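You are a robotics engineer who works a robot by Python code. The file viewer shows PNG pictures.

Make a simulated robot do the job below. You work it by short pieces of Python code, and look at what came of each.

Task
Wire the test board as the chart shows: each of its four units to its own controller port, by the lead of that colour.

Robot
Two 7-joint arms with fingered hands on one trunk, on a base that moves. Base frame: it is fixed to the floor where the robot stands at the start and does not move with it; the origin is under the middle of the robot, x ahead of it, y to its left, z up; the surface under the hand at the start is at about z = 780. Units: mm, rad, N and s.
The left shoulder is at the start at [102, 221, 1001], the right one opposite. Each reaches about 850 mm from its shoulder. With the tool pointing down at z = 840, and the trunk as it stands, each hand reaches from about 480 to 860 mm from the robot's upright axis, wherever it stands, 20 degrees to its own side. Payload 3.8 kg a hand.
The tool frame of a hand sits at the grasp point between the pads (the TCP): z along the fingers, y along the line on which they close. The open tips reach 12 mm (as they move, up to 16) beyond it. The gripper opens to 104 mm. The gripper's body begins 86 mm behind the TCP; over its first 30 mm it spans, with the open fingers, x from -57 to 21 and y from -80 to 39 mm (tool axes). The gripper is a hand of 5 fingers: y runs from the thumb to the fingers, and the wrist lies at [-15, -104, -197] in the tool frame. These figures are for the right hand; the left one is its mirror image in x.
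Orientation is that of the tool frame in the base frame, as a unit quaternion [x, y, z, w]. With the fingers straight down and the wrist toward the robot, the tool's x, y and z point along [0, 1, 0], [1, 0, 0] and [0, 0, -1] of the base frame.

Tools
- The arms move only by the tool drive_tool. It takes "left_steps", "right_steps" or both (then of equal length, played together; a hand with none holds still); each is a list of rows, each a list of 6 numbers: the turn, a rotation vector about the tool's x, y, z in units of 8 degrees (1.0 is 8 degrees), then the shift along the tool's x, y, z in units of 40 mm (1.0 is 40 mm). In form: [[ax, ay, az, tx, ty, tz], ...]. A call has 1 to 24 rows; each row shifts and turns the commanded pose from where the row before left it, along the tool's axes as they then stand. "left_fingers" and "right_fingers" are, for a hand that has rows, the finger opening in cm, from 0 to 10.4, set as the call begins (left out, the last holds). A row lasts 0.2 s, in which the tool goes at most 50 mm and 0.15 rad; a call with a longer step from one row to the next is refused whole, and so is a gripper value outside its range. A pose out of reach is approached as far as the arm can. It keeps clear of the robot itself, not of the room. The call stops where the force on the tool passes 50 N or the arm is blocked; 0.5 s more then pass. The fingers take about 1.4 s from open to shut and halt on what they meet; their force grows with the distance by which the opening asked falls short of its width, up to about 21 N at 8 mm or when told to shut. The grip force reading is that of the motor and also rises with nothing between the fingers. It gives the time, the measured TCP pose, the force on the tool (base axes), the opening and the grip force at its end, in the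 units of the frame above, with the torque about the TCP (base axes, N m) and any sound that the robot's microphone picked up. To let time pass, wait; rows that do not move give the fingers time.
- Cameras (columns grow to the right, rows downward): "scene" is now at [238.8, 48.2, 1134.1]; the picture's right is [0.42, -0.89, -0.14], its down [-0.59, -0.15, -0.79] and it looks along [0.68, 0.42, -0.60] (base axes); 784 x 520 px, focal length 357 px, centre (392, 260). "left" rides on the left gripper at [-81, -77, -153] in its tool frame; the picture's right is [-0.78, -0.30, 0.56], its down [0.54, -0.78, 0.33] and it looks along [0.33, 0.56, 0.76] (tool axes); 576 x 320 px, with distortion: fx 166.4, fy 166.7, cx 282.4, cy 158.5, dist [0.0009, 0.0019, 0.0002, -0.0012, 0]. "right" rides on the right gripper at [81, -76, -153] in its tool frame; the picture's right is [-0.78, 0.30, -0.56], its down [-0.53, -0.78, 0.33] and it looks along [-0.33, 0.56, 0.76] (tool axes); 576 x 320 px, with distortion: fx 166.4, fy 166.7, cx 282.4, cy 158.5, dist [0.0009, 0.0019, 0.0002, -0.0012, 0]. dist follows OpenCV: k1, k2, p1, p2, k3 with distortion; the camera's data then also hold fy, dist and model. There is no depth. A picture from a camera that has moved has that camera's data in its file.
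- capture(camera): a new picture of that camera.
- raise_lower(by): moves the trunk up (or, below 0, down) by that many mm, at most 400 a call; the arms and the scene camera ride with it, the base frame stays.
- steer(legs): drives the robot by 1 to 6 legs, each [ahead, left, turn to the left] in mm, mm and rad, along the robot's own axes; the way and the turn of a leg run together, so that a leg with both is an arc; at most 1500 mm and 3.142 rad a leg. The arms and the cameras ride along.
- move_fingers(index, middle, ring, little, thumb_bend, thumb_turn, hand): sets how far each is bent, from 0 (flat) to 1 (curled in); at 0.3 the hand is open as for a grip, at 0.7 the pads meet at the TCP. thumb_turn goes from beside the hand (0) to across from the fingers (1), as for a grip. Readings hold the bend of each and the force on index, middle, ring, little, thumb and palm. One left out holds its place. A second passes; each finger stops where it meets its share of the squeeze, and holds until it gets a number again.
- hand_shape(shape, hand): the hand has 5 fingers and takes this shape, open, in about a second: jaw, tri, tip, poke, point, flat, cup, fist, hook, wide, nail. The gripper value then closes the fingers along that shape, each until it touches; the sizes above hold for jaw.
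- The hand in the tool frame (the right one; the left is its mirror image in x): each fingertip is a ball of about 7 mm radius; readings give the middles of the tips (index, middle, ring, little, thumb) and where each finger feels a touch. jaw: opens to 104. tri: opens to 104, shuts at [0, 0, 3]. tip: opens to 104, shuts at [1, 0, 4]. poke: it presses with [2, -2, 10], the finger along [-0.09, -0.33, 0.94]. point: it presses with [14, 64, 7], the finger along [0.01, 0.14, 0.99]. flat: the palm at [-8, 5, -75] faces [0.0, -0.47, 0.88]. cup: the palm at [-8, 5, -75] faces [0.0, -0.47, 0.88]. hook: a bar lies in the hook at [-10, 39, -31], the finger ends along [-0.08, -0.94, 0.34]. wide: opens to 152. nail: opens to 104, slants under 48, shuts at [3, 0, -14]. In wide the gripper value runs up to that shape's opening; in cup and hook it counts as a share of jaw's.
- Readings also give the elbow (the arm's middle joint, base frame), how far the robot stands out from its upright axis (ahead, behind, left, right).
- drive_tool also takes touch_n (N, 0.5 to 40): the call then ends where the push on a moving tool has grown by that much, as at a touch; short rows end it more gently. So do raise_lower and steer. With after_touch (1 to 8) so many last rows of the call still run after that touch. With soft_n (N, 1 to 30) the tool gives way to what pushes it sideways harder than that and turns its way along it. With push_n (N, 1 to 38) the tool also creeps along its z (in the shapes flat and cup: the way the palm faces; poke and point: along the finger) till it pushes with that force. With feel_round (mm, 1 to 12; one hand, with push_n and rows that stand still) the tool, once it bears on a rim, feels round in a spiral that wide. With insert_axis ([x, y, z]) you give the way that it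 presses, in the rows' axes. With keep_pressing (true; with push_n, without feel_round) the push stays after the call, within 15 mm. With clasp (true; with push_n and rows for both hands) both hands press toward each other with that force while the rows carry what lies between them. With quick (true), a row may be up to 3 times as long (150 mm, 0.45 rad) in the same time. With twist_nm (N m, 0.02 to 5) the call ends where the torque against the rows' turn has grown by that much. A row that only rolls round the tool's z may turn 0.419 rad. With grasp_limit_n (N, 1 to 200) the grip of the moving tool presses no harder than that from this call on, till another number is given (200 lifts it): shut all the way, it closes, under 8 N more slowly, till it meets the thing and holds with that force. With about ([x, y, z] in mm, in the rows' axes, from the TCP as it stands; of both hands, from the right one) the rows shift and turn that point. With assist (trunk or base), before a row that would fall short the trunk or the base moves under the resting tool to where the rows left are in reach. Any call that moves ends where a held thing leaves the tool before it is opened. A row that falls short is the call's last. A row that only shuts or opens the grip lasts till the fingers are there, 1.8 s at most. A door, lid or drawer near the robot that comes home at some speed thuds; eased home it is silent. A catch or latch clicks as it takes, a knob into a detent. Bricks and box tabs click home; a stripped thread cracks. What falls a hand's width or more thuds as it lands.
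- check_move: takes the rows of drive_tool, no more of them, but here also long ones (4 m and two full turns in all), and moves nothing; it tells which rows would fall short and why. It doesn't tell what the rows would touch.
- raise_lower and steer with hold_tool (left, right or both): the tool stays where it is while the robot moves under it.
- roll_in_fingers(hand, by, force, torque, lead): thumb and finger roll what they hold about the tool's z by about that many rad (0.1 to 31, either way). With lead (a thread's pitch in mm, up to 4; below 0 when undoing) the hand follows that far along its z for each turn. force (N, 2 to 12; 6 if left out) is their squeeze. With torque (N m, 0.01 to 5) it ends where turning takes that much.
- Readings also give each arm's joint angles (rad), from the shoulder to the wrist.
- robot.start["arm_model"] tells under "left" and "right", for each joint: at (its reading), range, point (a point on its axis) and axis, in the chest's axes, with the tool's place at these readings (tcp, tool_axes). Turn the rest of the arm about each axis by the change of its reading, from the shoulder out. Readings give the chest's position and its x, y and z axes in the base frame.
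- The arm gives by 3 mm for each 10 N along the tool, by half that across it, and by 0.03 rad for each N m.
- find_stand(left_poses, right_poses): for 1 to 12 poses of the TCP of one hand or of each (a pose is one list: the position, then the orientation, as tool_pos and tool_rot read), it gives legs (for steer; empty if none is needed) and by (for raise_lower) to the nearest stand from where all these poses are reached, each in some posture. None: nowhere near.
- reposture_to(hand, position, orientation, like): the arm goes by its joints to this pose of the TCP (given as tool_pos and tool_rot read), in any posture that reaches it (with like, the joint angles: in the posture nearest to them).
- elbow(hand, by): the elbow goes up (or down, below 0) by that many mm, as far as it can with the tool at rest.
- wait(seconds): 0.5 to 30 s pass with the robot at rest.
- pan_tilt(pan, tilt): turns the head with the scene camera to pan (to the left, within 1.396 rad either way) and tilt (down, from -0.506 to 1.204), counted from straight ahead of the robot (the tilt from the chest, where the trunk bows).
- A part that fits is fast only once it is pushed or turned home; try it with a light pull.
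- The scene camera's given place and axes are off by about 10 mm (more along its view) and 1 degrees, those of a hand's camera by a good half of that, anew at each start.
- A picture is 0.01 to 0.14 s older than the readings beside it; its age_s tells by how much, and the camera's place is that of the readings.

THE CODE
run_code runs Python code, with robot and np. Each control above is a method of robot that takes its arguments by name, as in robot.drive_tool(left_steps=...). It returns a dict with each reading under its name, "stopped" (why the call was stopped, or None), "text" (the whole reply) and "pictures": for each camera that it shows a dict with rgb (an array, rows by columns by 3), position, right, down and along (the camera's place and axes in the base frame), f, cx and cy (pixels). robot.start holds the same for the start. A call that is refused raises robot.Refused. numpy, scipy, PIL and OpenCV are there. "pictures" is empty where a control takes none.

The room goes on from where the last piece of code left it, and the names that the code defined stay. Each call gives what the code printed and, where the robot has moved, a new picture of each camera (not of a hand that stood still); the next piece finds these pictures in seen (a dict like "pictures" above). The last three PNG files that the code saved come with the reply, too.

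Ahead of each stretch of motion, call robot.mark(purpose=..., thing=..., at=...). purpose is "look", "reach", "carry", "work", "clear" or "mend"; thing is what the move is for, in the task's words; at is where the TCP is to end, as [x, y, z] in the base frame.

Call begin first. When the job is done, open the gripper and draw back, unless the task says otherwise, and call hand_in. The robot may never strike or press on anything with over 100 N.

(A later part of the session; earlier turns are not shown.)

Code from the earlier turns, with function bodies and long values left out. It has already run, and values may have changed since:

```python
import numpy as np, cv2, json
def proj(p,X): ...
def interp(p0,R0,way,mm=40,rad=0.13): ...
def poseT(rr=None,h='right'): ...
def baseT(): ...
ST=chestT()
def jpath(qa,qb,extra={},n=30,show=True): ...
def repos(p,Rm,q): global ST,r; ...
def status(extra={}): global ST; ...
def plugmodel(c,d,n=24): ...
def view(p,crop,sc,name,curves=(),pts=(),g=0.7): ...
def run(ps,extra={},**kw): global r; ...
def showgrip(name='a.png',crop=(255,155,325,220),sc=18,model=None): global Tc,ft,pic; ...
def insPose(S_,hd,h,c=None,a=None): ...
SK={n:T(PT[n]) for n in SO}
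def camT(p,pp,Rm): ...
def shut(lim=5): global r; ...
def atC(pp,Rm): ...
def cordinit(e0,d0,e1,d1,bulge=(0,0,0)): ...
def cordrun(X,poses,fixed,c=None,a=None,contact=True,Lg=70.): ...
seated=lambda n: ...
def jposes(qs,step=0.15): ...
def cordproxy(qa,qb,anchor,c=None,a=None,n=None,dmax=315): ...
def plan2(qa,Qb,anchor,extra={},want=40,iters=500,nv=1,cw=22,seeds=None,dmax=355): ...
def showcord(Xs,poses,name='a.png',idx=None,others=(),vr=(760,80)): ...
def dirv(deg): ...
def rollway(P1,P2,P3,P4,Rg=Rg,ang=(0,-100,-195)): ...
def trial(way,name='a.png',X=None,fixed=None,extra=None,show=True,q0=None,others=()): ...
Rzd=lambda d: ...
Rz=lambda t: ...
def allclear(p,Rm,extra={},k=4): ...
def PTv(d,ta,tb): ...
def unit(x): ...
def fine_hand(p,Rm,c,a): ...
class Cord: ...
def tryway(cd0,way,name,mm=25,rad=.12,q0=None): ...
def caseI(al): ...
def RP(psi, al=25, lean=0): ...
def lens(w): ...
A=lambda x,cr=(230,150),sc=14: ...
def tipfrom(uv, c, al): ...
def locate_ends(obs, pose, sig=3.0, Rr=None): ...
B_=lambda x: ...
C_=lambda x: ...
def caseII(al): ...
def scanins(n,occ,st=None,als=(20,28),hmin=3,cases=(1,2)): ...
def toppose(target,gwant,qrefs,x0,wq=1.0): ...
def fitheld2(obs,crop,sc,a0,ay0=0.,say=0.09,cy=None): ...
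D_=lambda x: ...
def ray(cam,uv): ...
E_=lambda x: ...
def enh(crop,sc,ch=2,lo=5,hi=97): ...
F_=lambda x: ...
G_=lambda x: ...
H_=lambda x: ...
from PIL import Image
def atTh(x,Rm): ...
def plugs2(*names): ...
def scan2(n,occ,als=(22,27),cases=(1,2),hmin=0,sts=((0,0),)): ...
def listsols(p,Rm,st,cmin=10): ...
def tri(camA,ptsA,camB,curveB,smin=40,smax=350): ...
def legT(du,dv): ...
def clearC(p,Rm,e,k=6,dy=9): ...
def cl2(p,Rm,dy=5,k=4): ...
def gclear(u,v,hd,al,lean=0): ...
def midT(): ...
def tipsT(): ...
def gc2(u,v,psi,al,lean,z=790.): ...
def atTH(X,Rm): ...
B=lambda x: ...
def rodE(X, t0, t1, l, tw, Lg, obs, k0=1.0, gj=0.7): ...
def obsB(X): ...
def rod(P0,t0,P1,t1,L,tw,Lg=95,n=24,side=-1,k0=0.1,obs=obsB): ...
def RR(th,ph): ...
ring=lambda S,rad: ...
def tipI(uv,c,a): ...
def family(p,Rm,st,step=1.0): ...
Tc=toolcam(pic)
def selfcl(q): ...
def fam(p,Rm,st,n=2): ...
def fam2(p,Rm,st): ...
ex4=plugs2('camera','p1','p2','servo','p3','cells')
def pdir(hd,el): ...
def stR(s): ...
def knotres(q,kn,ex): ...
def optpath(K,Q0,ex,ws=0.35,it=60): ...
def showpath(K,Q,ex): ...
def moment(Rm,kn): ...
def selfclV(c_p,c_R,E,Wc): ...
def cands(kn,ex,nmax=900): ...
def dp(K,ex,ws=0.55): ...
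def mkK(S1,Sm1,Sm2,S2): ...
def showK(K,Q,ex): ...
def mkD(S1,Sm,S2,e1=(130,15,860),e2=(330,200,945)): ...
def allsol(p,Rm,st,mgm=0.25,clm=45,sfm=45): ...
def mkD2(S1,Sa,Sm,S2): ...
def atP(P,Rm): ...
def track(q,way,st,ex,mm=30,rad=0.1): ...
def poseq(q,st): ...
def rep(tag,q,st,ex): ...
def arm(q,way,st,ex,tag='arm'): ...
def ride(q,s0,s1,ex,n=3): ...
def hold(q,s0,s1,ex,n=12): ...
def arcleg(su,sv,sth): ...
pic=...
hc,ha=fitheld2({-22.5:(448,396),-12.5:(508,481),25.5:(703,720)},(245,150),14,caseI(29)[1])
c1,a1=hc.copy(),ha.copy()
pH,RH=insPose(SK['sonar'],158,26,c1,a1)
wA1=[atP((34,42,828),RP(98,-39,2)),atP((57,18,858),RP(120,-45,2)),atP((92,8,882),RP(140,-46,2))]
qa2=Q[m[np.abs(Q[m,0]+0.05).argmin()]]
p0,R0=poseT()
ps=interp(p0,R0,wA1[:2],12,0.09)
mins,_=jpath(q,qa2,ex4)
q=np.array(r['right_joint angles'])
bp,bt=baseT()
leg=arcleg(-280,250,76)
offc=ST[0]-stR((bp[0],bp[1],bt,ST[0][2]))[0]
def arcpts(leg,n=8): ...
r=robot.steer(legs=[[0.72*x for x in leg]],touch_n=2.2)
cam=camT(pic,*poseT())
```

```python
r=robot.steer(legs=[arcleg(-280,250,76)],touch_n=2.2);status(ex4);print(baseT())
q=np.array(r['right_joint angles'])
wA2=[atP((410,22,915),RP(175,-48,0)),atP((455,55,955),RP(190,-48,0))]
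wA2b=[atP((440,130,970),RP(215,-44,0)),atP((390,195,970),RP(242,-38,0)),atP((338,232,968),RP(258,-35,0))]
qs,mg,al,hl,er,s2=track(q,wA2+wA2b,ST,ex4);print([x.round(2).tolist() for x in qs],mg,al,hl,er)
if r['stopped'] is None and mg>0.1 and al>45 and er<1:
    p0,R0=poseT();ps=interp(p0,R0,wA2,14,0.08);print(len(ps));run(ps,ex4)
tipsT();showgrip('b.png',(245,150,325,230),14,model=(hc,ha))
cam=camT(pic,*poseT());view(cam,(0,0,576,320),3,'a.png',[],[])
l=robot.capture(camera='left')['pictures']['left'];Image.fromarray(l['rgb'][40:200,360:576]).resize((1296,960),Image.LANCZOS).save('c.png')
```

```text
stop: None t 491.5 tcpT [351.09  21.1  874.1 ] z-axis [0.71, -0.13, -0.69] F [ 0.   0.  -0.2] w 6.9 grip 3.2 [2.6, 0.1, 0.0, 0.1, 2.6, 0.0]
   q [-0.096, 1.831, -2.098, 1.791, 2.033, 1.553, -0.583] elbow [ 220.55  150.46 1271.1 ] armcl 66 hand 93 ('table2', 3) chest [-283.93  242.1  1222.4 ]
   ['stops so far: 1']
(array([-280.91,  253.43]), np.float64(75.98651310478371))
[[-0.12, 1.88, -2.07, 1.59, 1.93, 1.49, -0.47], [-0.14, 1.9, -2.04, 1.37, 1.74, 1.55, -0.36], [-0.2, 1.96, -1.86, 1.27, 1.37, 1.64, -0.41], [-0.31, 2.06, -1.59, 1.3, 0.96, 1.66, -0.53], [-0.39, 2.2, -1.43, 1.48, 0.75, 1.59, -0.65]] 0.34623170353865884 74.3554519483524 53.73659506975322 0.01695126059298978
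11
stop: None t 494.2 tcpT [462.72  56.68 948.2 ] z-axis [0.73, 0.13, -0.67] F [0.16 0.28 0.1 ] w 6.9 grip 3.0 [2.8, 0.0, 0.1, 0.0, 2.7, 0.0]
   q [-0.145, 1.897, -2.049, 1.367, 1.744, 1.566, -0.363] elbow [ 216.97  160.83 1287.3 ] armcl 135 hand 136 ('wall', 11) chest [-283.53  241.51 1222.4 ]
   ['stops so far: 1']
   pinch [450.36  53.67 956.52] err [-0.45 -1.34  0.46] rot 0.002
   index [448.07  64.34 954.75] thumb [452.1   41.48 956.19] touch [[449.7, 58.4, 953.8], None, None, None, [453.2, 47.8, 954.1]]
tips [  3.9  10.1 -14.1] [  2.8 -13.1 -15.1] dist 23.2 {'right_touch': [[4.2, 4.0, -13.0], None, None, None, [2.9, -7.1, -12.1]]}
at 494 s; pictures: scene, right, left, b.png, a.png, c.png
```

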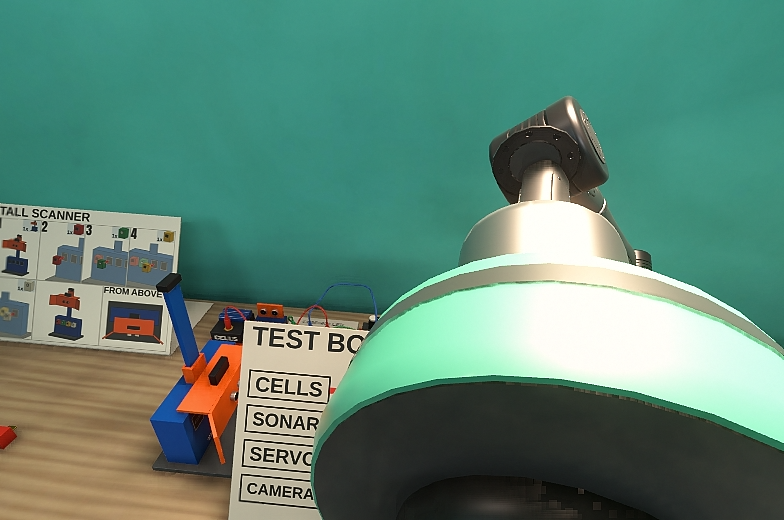

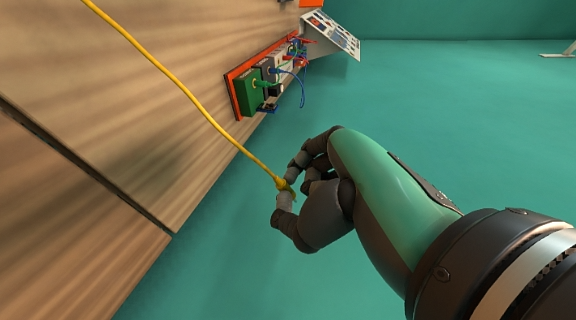

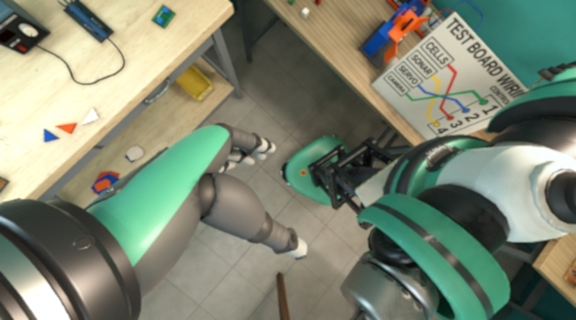

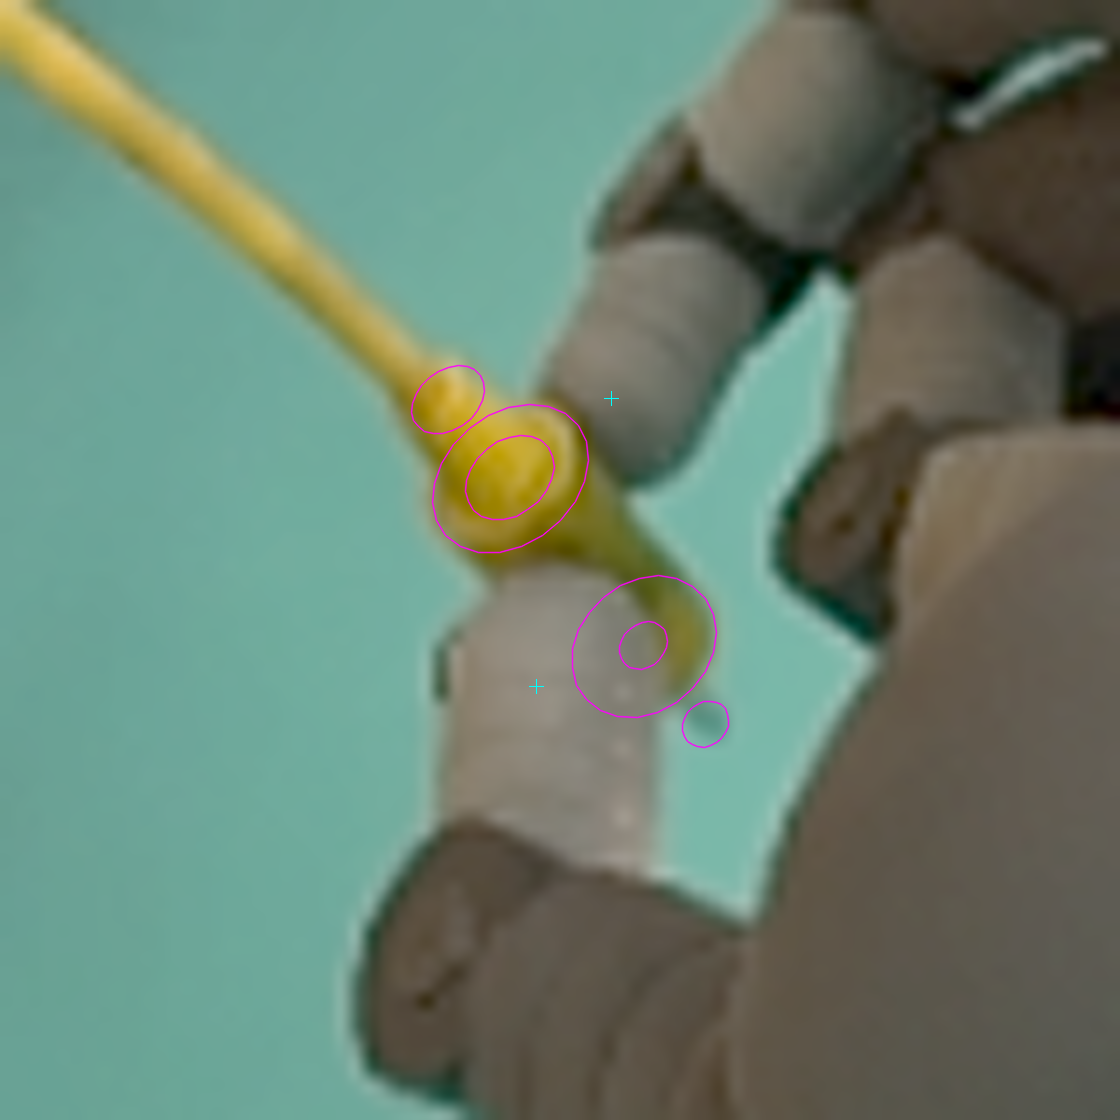

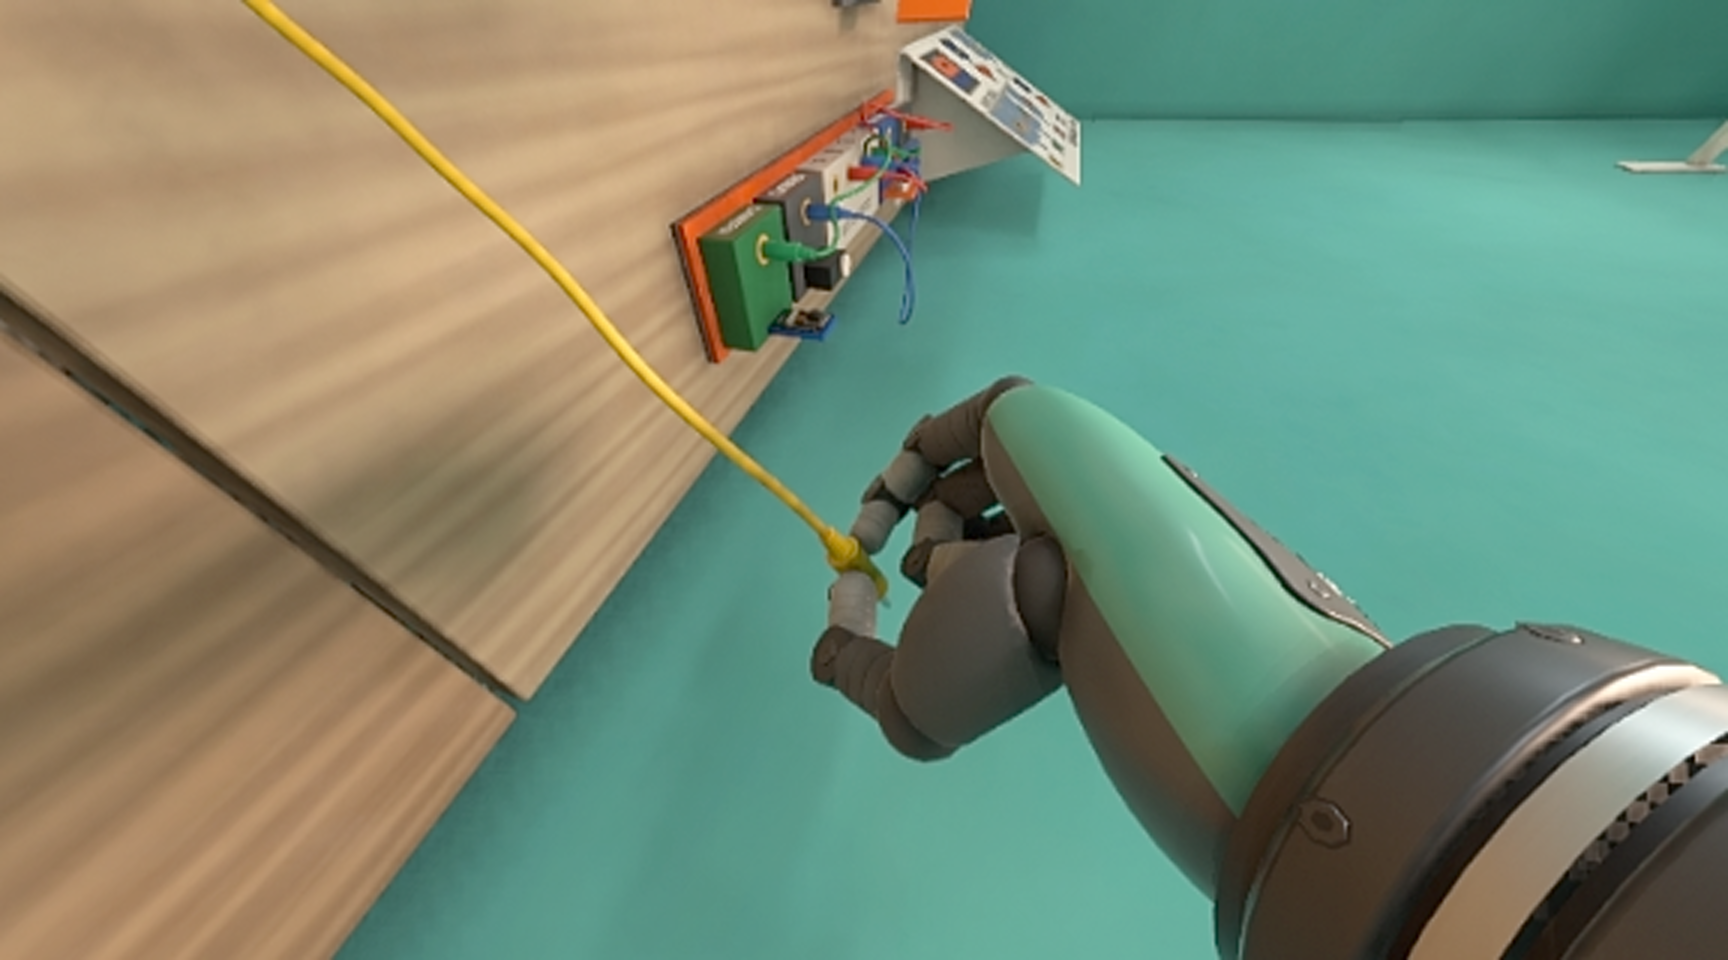

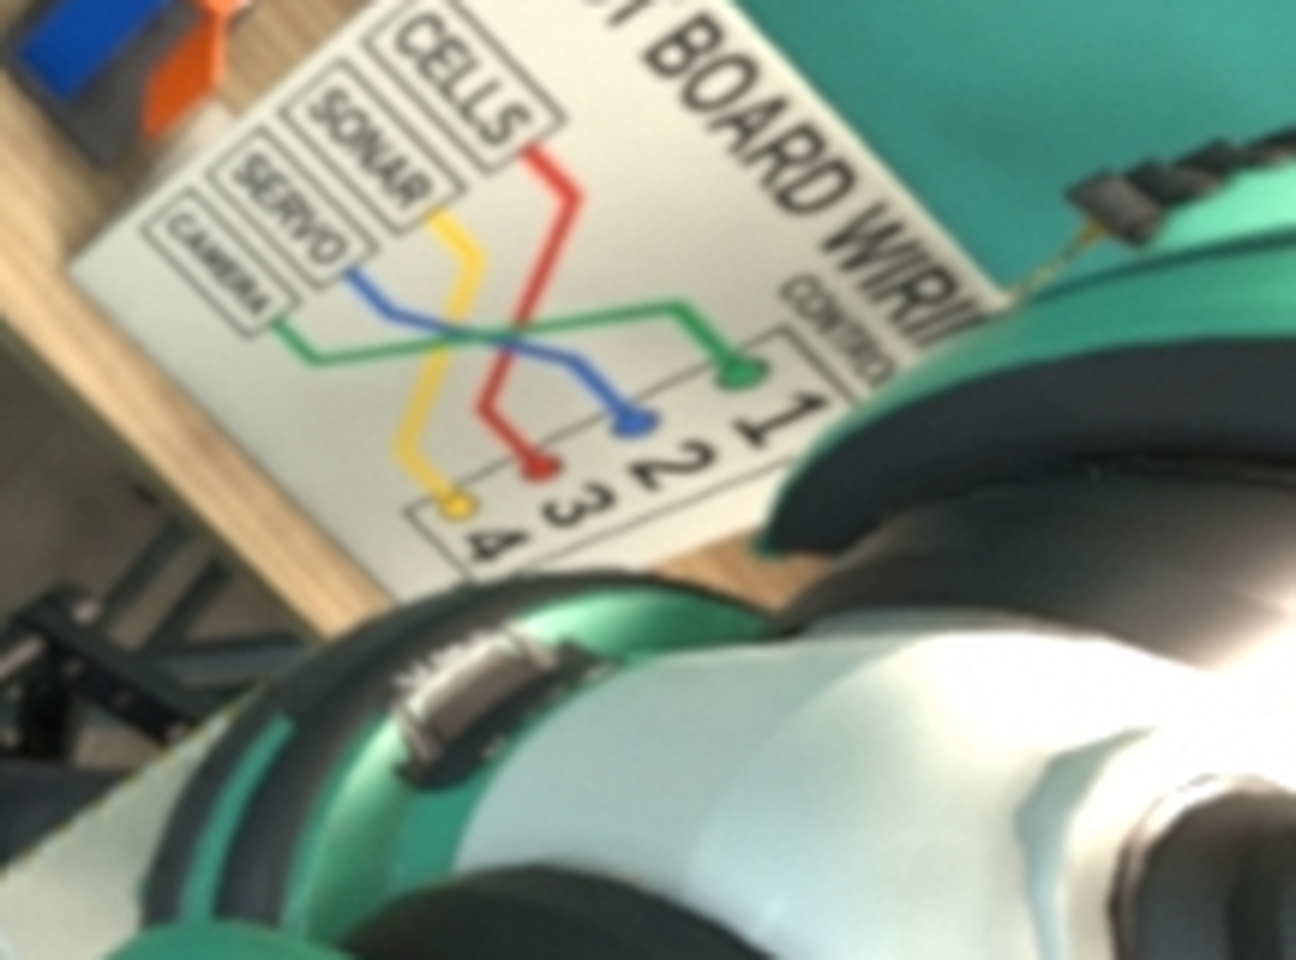

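```python
q=np.array(r['right_joint angles']);bp,bt=baseT();offc=ST[0]-stR((bp[0],bp[1],bt,ST[0][2]))[0]
Sm=(bp[0]+offc[0],bp[1]+offc[1],bt,ST[0][2])
wA2b=[atP((445,125,968),RP(213,-42,0)),atP((420,200,970),RP(238,-36,0))]
qb=arm(q,wA2b,Sm,ex4)
Sn=(-275,590,76,1223);S2=(-208,760,76,1223)
ride(qb,Sm,Sn,ex4,4);qc=hold(qb,Sn,S2,ex4)
w3=[atP((408,560,962),RR(10,-8)),atP((405,585,945),RR(38,-30)),atP((412,596,925),RR(62,-52)),atP((424,603,898),RR(82,-70)),(pH,RH),insPose(SK['sonar'],158,-7,c1,a1)]
qd=arm(qc,w3,S2,ex4)
```

```text
arm    [-282, 247, 76] P [445, 125, 968] pin [0.81, 0.53, 0.24] q [-0.22, 1.96, -1.86, 1.25, 1.38, 1.62, -0.35] E [217, 173, 1302] arm 146 hand 131 wall self 318
  arm    [-282, 247, 76] P [420, 200, 970] pin [0.52, 0.84, 0.13] q [-0.32, 2.02, -1.56, 1.18, 0.98, 1.64, -0.38] E [217, 197, 1313] arm 96 hand 96 wall self 312
        mg 0.36 arm 96 hand 96 err 0.0 q2min 1.91
  ride   [-280, 333, 76] P [422, 286, 970] pin [0.52, 0.84, 0.13] q [-0.32, 2.02, -1.56, 1.18, 0.98, 1.64, -0.38] E [219, 283, 1313] arm 94 hand 95 wall self 312
  ride   [-279, 419, 76] P [424, 371, 970] pin [0.52, 0.84, 0.13] q [-0.32, 2.02, -1.56, 1.18, 0.98, 1.64, -0.38] E [221, 368, 1313] arm 93 hand 93 wall self 312
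  ride   [-277, 504, 76] P [425, 457, 971] pin [0.52, 0.84, 0.13] q [-0.32, 2.02, -1.56, 1.18, 0.98, 1.64, -0.38] E [223, 454, 1313] arm 91 hand 91 wall self 312
  ride   [-275, 590, 76] P [427, 543, 971] pin [0.52, 0.84, 0.13] q [-0.32, 2.02, -1.56, 1.18, 0.98, 1.64, -0.38] E [224, 540, 1314] arm 89 hand 84 wingB self 312
  hold   [-253, 647, 76] P [427, 543, 971] pin [0.52, 0.84, 0.13] q [-0.3, 1.98, -1.74, 1.19, 1.02, 1.74, -0.5] E [248, 584, 1305] arm 89 hand 84 wingB self 316
  hold   [-230, 703, 76] P [427, 543, 971] pin [0.52, 0.84, 0.13] q [-0.28, 1.89, -1.94, 1.15, 1.08, 1.86, -0.62] E [273, 625, 1286] arm 89 hand 84 wingB self 322
  hold   [-208, 760, 76] P [427, 543, 971] pin [0.52, 0.84, 0.13] q [-0.12, 1.77, -2.27, 1.06, 1.15, 1.98, -0.72] E [294, 657, 1260] arm 89 hand 84 wingB self 327
  arm    [-208, 760, 76] P [408, 560, 962] pin [0.16, 0.97, -0.16] q [-0.32, 2.06, -1.82, 1.34, 0.62, 1.53, -0.83] E [286, 708, 1328] arm 75 hand 64 wingB self 307
  arm    [-208, 760, 76] P [405, 585, 945] pin [0.13, 0.78, -0.61] q [-0.64, 2.44, -1.42, 1.85, 0.52, 0.78, -0.64] E [252, 821, 1372] arm 132 hand 39 wingB self 250
  arm    [-208, 760, 76] P [412, 596, 925] pin [0.07, 0.47, -0.88] q [-0.81, 2.54, -1.08, 2.04, -0.57, 0.31, 0.47] E [241, 870, 1354] arm 99 hand 26 wingB self 232
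  arm    [-208, 760, 76] P [424, 603, 898] pin [0.01, 0.14, -0.99] q [-1.12, 2.52, -0.76, 2.0, -1.5, 0.54, 1.37] E [249, 904, 1284] arm 95 hand 25 scanor self 241
  arm    [-208, 760, 76] P [430, 605, 872] pin [-0.0, 0.0, -1.0] q [-1.12, 2.29, -0.59, 1.93, -1.79, 0.91, 1.43] E [281, 853, 1264] arm 85 hand 21 scanbody self 273
  arm    [-208, 760, 76] P [430, 605, 839] pin [-0.0, 0.0, -1.0] q [-1.12, 2.06, -0.45, 1.83, -1.91, 1.1, 1.38] E [301, 798, 1242] arm 71 hand 10 rl_cells self 300
        mg 0.03 arm 71 hand 10 err 0.0 q2min 1.83
at 494 s; pictures: none, as the robot has not moved
```

```python
wA2b=[atP((445,125,968),RP(213,-41,0)),atP((420,200,970),RP(240,-32,0))]
p0,R0=poseT();run(interp(p0,R0,wA2b,22,0.11),ex4)
if r['stopped'] is None and r['right_gripper_width']>4:
    r=robot.steer(legs=[arcleg(-272,605,76)],touch_n=2.2);status(ex4);print(baseT())
tipsT();showgrip('b.png',(245,150,325,230),14,model=(hc,ha))
cam=camT(pic,*poseT());view(cam,(0,0,576,320),3,'a.png',[],list(SK.values()))
```

```text
stop: None t 496.3 tcpT [422.1  206.87 960.3 ] z-axis [0.27, 0.45, -0.85] F [-0.28  0.67  0.6 ] w 6.9 grip 3.1 [2.3, 0.0, 0.0, 0.0, 2.2, 0.0]
   q [-0.333, 2.03, -1.529, 1.154, 0.908, 1.634, -0.323] elbow [ 215.43  201.16 1315.3 ] armcl 87 hand 87 ('wall', 20) chest [-283.71  242.16 1222.4 ]
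   ['stops so far: 1']
   pinch [417.77 197.98 971.83] err [ 0.34  0.7  -0.36] rot 0.009
stop: None t 503.6 tcpT [431.37 554.68 961.3 ] z-axis [0.27, 0.45, -0.85] F [ 0.64  0.69 -0.5 ] w 7.0 grip 3.0 [1.8, 0.0, 0.0, 0.1, 1.9, 0.0]
   q [-0.332, 2.026, -1.531, 1.148, 0.909, 1.637, -0.319] elbow [ 224.96  550.35 1311.8 ] armcl 77 hand 77 ('wall', 20) chest [-274.04  592.03 1221.6 ]
   ['stops so far: 1']
(array([-272.49,  602.12]), np.float64(75.98651310478371))
   index [417.66 550.16 971.49] thumb [437.32 539.82 973.74] touch [[424.7, 552.7, 969.2], None, None, None, [435.6, 546.9, 968.9]]
tips [  3.8   9.5 -14.4] [  1.8 -12.7 -15.7] dist 22.3 {'right_touch': [[0.1, 4.7, -9.4], None, None, None, [-0.1, -7.6, -8.9]]}
Traceback (most recent call last):
  File "code326", line 6, in <module>
    cam=camT(pic,*poseT());view(cam,(0,0,576,320),3,'a.png',[],list(SK.values()))
                           ~~~~^^^^^^^^^^^^^^^^^^^^^^^^^^^^^^^^^^^^^^^^^^^^^^^^^^
  File "code34", line 12, in view
    uv=(proj(p,X)-crop[:2])*sc;cv2.drawMarker(im,tuple(int(round(x)) for x in uv),(0,255,255),cv2.MARKER_CROSS,14,1)
                               ~~~~~~~~~~~~~~^^^^^^^^^^^^^^^^^^^^^^^^^^^^^^^^^^^^^^^^^^^^^^^^^^^^^^^^^^^^^^^^^^^^^^^
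cv2.error: OpenCV(4.12.0) :-1: error: (-5:Bad argument) in function 'drawMarker'
> Overload resolution failed:
>  - Can't parse 'position'. Sequence item with index 0 has a wrong type
>  - Can't parse 'position'. Sequence item with index 0 has a wrong type
at 504 s; pictures: scene, right, left, b.png
```

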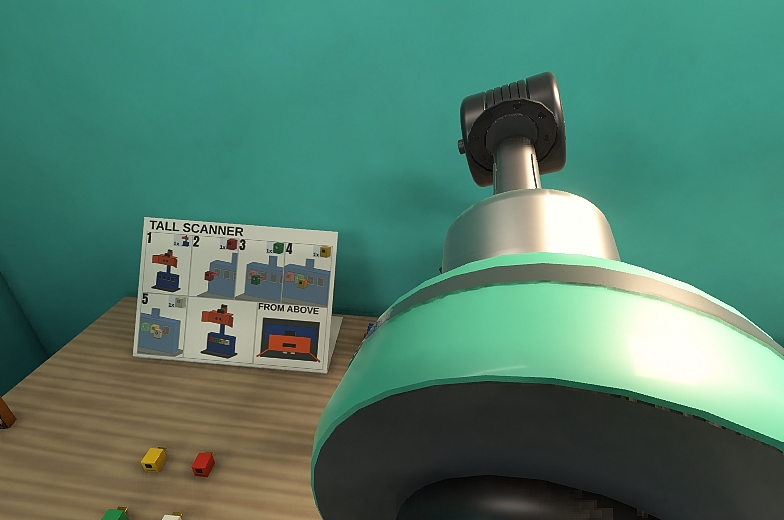

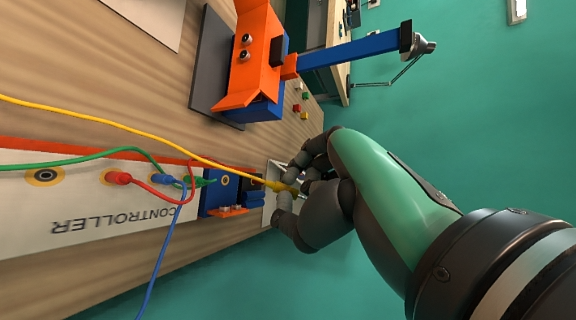

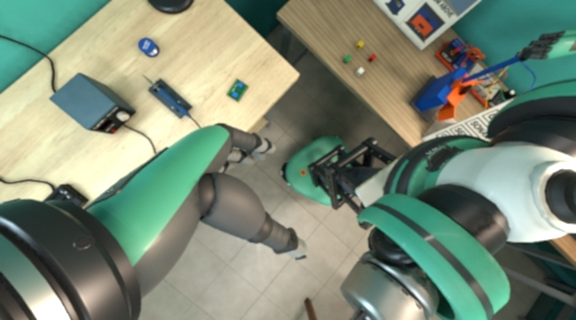

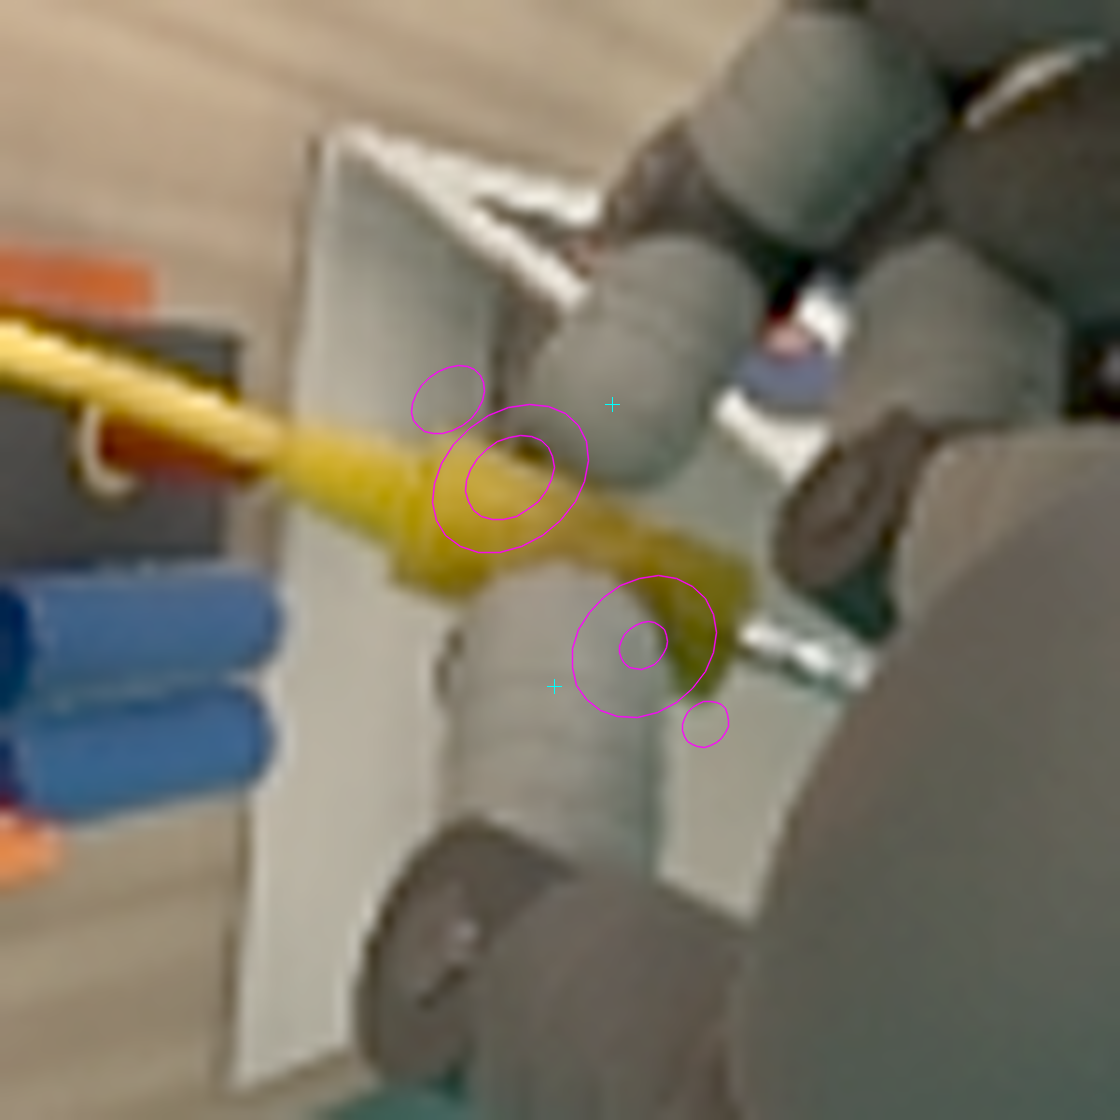

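```python
def inview(cam,Xs): return [X for X in Xs if (X-cam['position'])@cam['along']>20 and np.abs(proj(cam,X)).max()<2000]
cam=camT(pic,*poseT());view(cam,(0,0,576,320),3,'a.png',[],inview(cam,SK.values()))
hc2,ha2=fitheld2({-22.5:(285,452),-12.5:(412,507),12.5:(728,630),25.5:(868,680)},(245,150),14,caseI(-10)[1])
view(Tc,(245,150,325,230),14,'b.png',plugmodel(hc2,ha2),[],g=0.55)
p0,R0=poseT();print(R0@ha2,p0+R0@hc2,cam['position'])
rr=robot.capture(camera='right');print(rr.get('right_ft_force'))
for uv in((0,97),(50,108),(100,120),(150,137),(200,158),(240,174)):
    o,d=ray(cam,*uv);print(uv,[(o+d*(z-o[2])/d[2]).round(0).tolist() for z in(784,850,900,950)])
```

```text
centre [ 0.16 -1.16 -9.38] axis [-0.959, 0.062, -0.275] alpha -16.0 tip [-24.31   0.43 -16.39] cost 6.0
[0.28 0.61 0.74] [429.78 549.72 969.19] [ 417.89  391.92 1046.79]
None
(0, 97) [[373.0, 400.0, 784.0], [384.0, 398.0, 850.0], [393.0, 396.0, 900.0], [401.0, 395.0, 950.0]]
(50, 108) [[372.0, 422.0, 784.0], [383.0, 415.0, 850.0], [392.0, 409.0, 900.0], [401.0, 403.0, 950.0]]
(100, 120) [[372.0, 454.0, 784.0], [383.0, 438.0, 850.0], [392.0, 427.0, 900.0], [401.0, 415.0, 950.0]]
(150, 137) [[378.0, 502.0, 784.0], [388.0, 474.0, 850.0], [396.0, 453.0, 900.0], [403.0, 432.0, 950.0]]
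(200, 158) [[395.0, 580.0, 784.0], [401.0, 532.0, 850.0], [405.0, 497.0, 900.0], [409.0, 461.0, 950.0]]
(240, 174) [[416.0, 685.0, 784.0], [416.0, 611.0, 850.0], [417.0, 555.0, 900.0], [417.0, 500.0, 950.0]]
at 504 s; pictures: a.png, b.png
```

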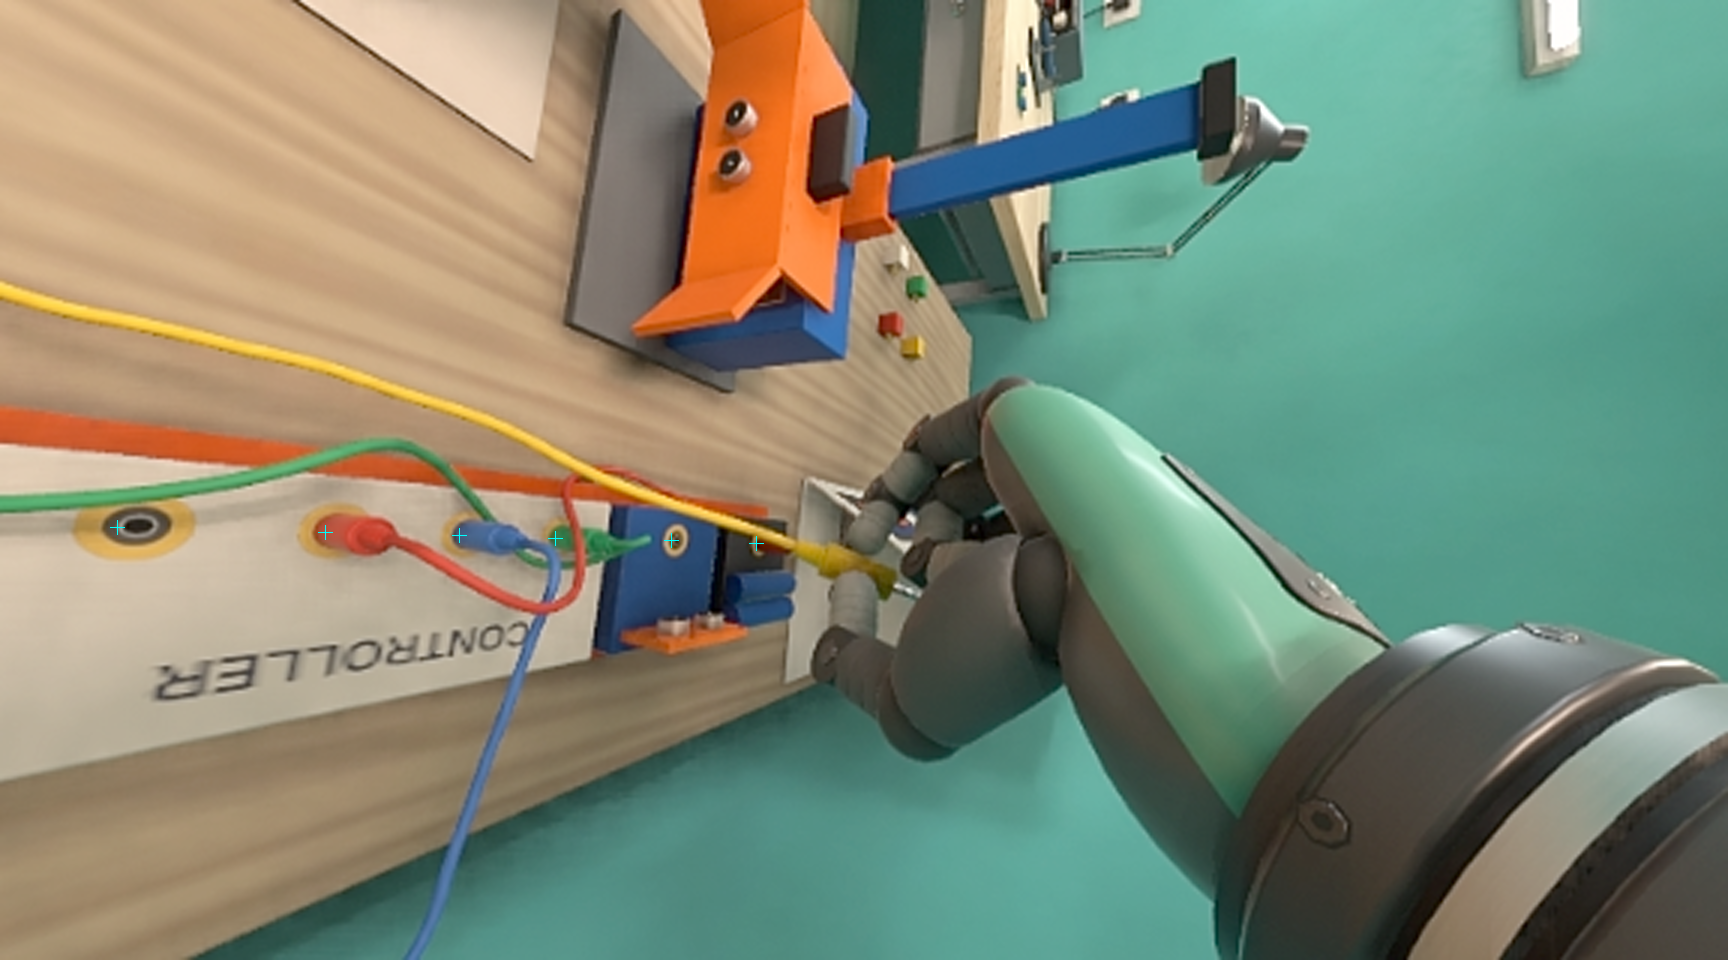

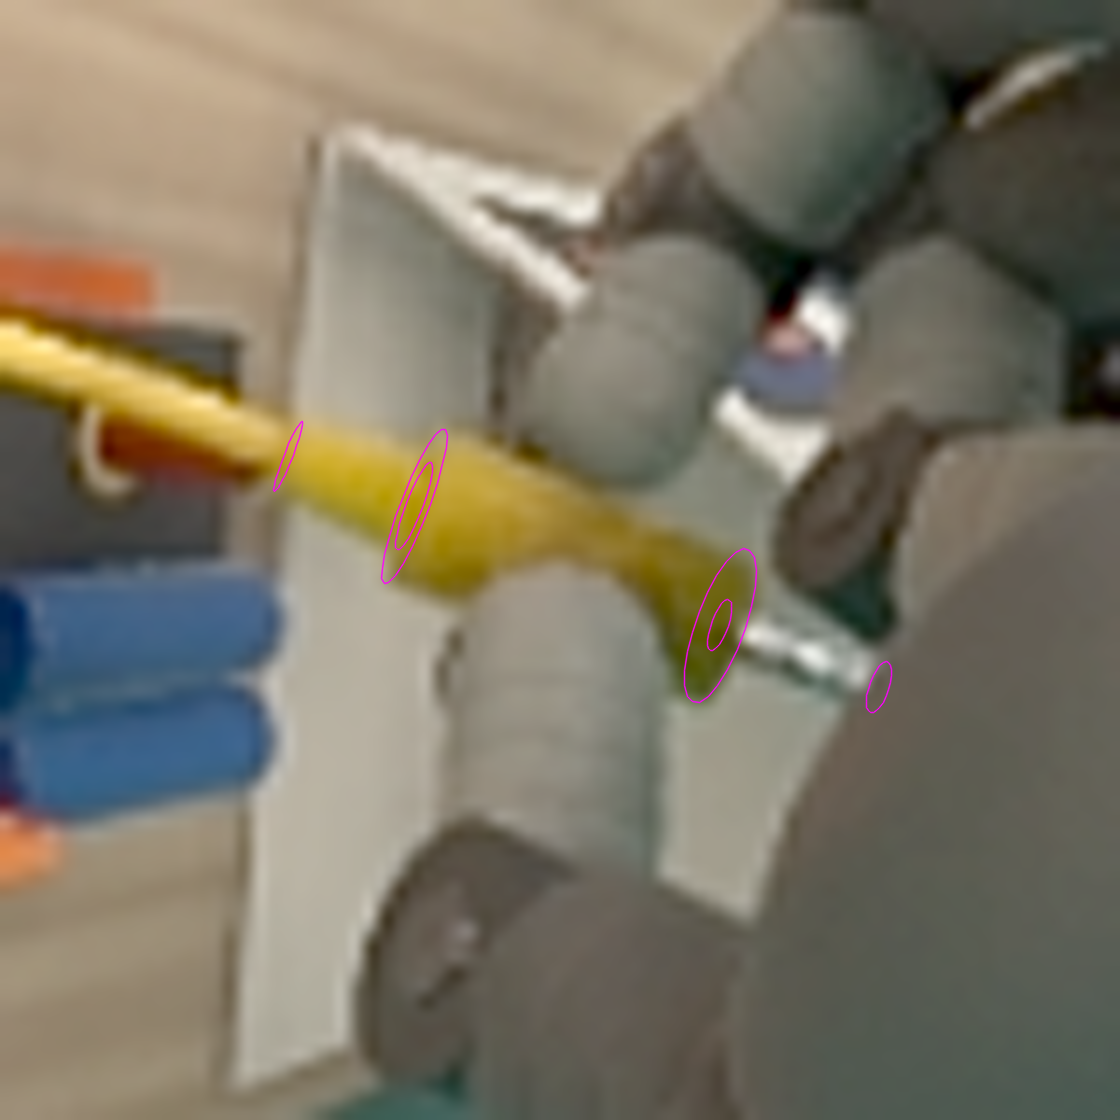

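```python
q=np.array(r['right_joint angles']);bp,bt=baseT();offc=ST[0]-stR((bp[0],bp[1],bt,ST[0][2]))[0];Sn=(bp[0]+offc[0],bp[1]+offc[1],bt,ST[0][2])
c1,a1=np.array([0.5,-1.5,-11.3]),caseI(27)[1]
pH,RH=insPose(SK['sonar'],158,26,c1,a1)
print('--- here')
qs_=arm(q,[atP((385,515,890),RP(-115,-29,0)),atP((358,490,825),RP(-112,-29,0)),atP((352,488,788),RP(-112,-29,0))],Sn,ex4)
print(allclear(*atP((352,488,788),RP(-112,-29,0)),ex4,6))
Rb=RP(-105,-29,0);ab=dirv(75);nb=np.cross([0,0,1.],ab)
qt=arm(qs_,[atP((362,495,850),RR(0,0)),atP((390,520,915),RR(15,-15)),atP((412,560,945),RR(45,-45)),atP((425,590,940),RR(72,-70)),insPose(SK['sonar'],158,80,c1,a1)],Sn,ex4)
S2=(-208,760,76,1222);qu=hold(qt,Sn,S2,ex4)
arm(qu,[(pH,RH),insPose(SK['sonar'],158,-7,c1,a1)],S2,ex4)
```

```text
--- here
  arm    [-273, 598, 76] P [385, 515, 890] pin [0.42, 0.91, 0.03] q [-0.37, 1.89, -1.5, 1.18, 0.81, 1.54, -0.48] E [235, 535, 1275] arm 106 hand 6 wingB self 323
  arm    [-273, 598, 76] P [358, 490, 825] pin [0.37, 0.93, 0.03] q [-0.37, 1.72, -1.48, 1.1, 0.76, 1.48, -0.57] E [237, 514, 1230] arm 99 hand 12 wingB self 329
  arm    [-273, 598, 76] P [352, 488, 788] pin [0.37, 0.93, 0.03] q [-0.36, 1.61, -1.45, 1.01, 0.72, 1.44, -0.56] E [233, 502, 1201] arm 66 hand -1 table self 329
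        mg 0.39 arm 66 hand -1 err 0.0 q2min 1.61
[(-0.6, 'table', 3), (10.3, 'plate', 3), (11.3, 'wingB', 8), (12.4, 'board', 4), (25.2, 'pl_p3', 4), (28.0, 'rl_p3', 4)]
  arm    [-273, 598, 76] P [362, 495, 850] pin [0.26, 0.97, 0.03] q [-0.37, 1.77, -1.46, 1.09, 0.67, 1.53, -0.6] E [237, 522, 1245] arm 110 hand 10 wingB self 328
  arm    [-273, 598, 76] P [390, 520, 915] pin [0.24, 0.94, -0.23] q [-0.45, 2.18, -1.36, 1.44, 0.58, 1.2, -0.46] E [217, 589, 1340] arm 115 hand 17 wingB self 292
  arm    [-273, 598, 76] P [412, 560, 945] pin [0.16, 0.71, -0.69] q [-0.63, 2.54, -1.01, 1.71, -0.08, 0.7, 0.17] E [170, 685, 1381] arm 98 hand 35 wingB self 230
  arm    [-273, 598, 76] P [425, 590, 940] pin [0.05, 0.32, -0.95] q [-0.82, 2.53, -0.66, 1.73, -1.03, 0.86, 0.87] E [173, 720, 1346] arm 76 hand 42 scanor self 228
  arm    [-273, 598, 76] P [430, 605, 926] pin [0.0, 0.0, -1.0] q [-1.04, 2.53, -0.48, 1.67, -1.29, 1.07, 0.93] E [176, 747, 1298] arm 81 hand 30 scanor self 233
        mg 0.03 arm 76 hand 10 err 0.0 q2min 1.67
  hold   [-251, 652, 76] P [430, 605, 926] pin [-0.0, 0.0, -1.0] q [-1.01, 2.53, -0.58, 1.83, -1.39, 0.96, 1.07] E [198, 796, 1306] arm 87 hand 30 scanor self 233
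  hold   [-230, 706, 76] P [430, 605, 926] pin [-0.0, 0.0, -1.0] q [-1.02, 2.53, -0.67, 1.97, -1.53, 0.84, 1.24] E [222, 849, 1304] arm 87 hand 30 scanor self 235
  hold   [-208, 760, 76] P [430, 605, 926] pin [-0.0, 0.0, -1.0] q [-1.08, 2.51, -0.75, 2.07, -1.71, 0.75, 1.45] E [249, 900, 1292] arm 87 hand 30 scanor self 241
  arm    [-208, 760, 76] P [430, 605, 872] pin [-0.0, 0.0, -1.0] q [-1.12, 2.26, -0.57, 1.93, -1.81, 0.96, 1.45] E [284, 849, 1261] arm 83 hand 21 scanbody self 276
  arm    [-208, 760, 76] P [430, 605, 839] pin [-0.0, 0.0, -1.0] q [-1.12, 2.03, -0.42, 1.82, -1.93, 1.15, 1.39] E [303, 791, 1238] arm 70 hand 10 board self 303
        mg 0.03 arm 70 hand 10 err 0.0 q2min 2.03
at 504 s; pictures: none, as the robot has not moved
```

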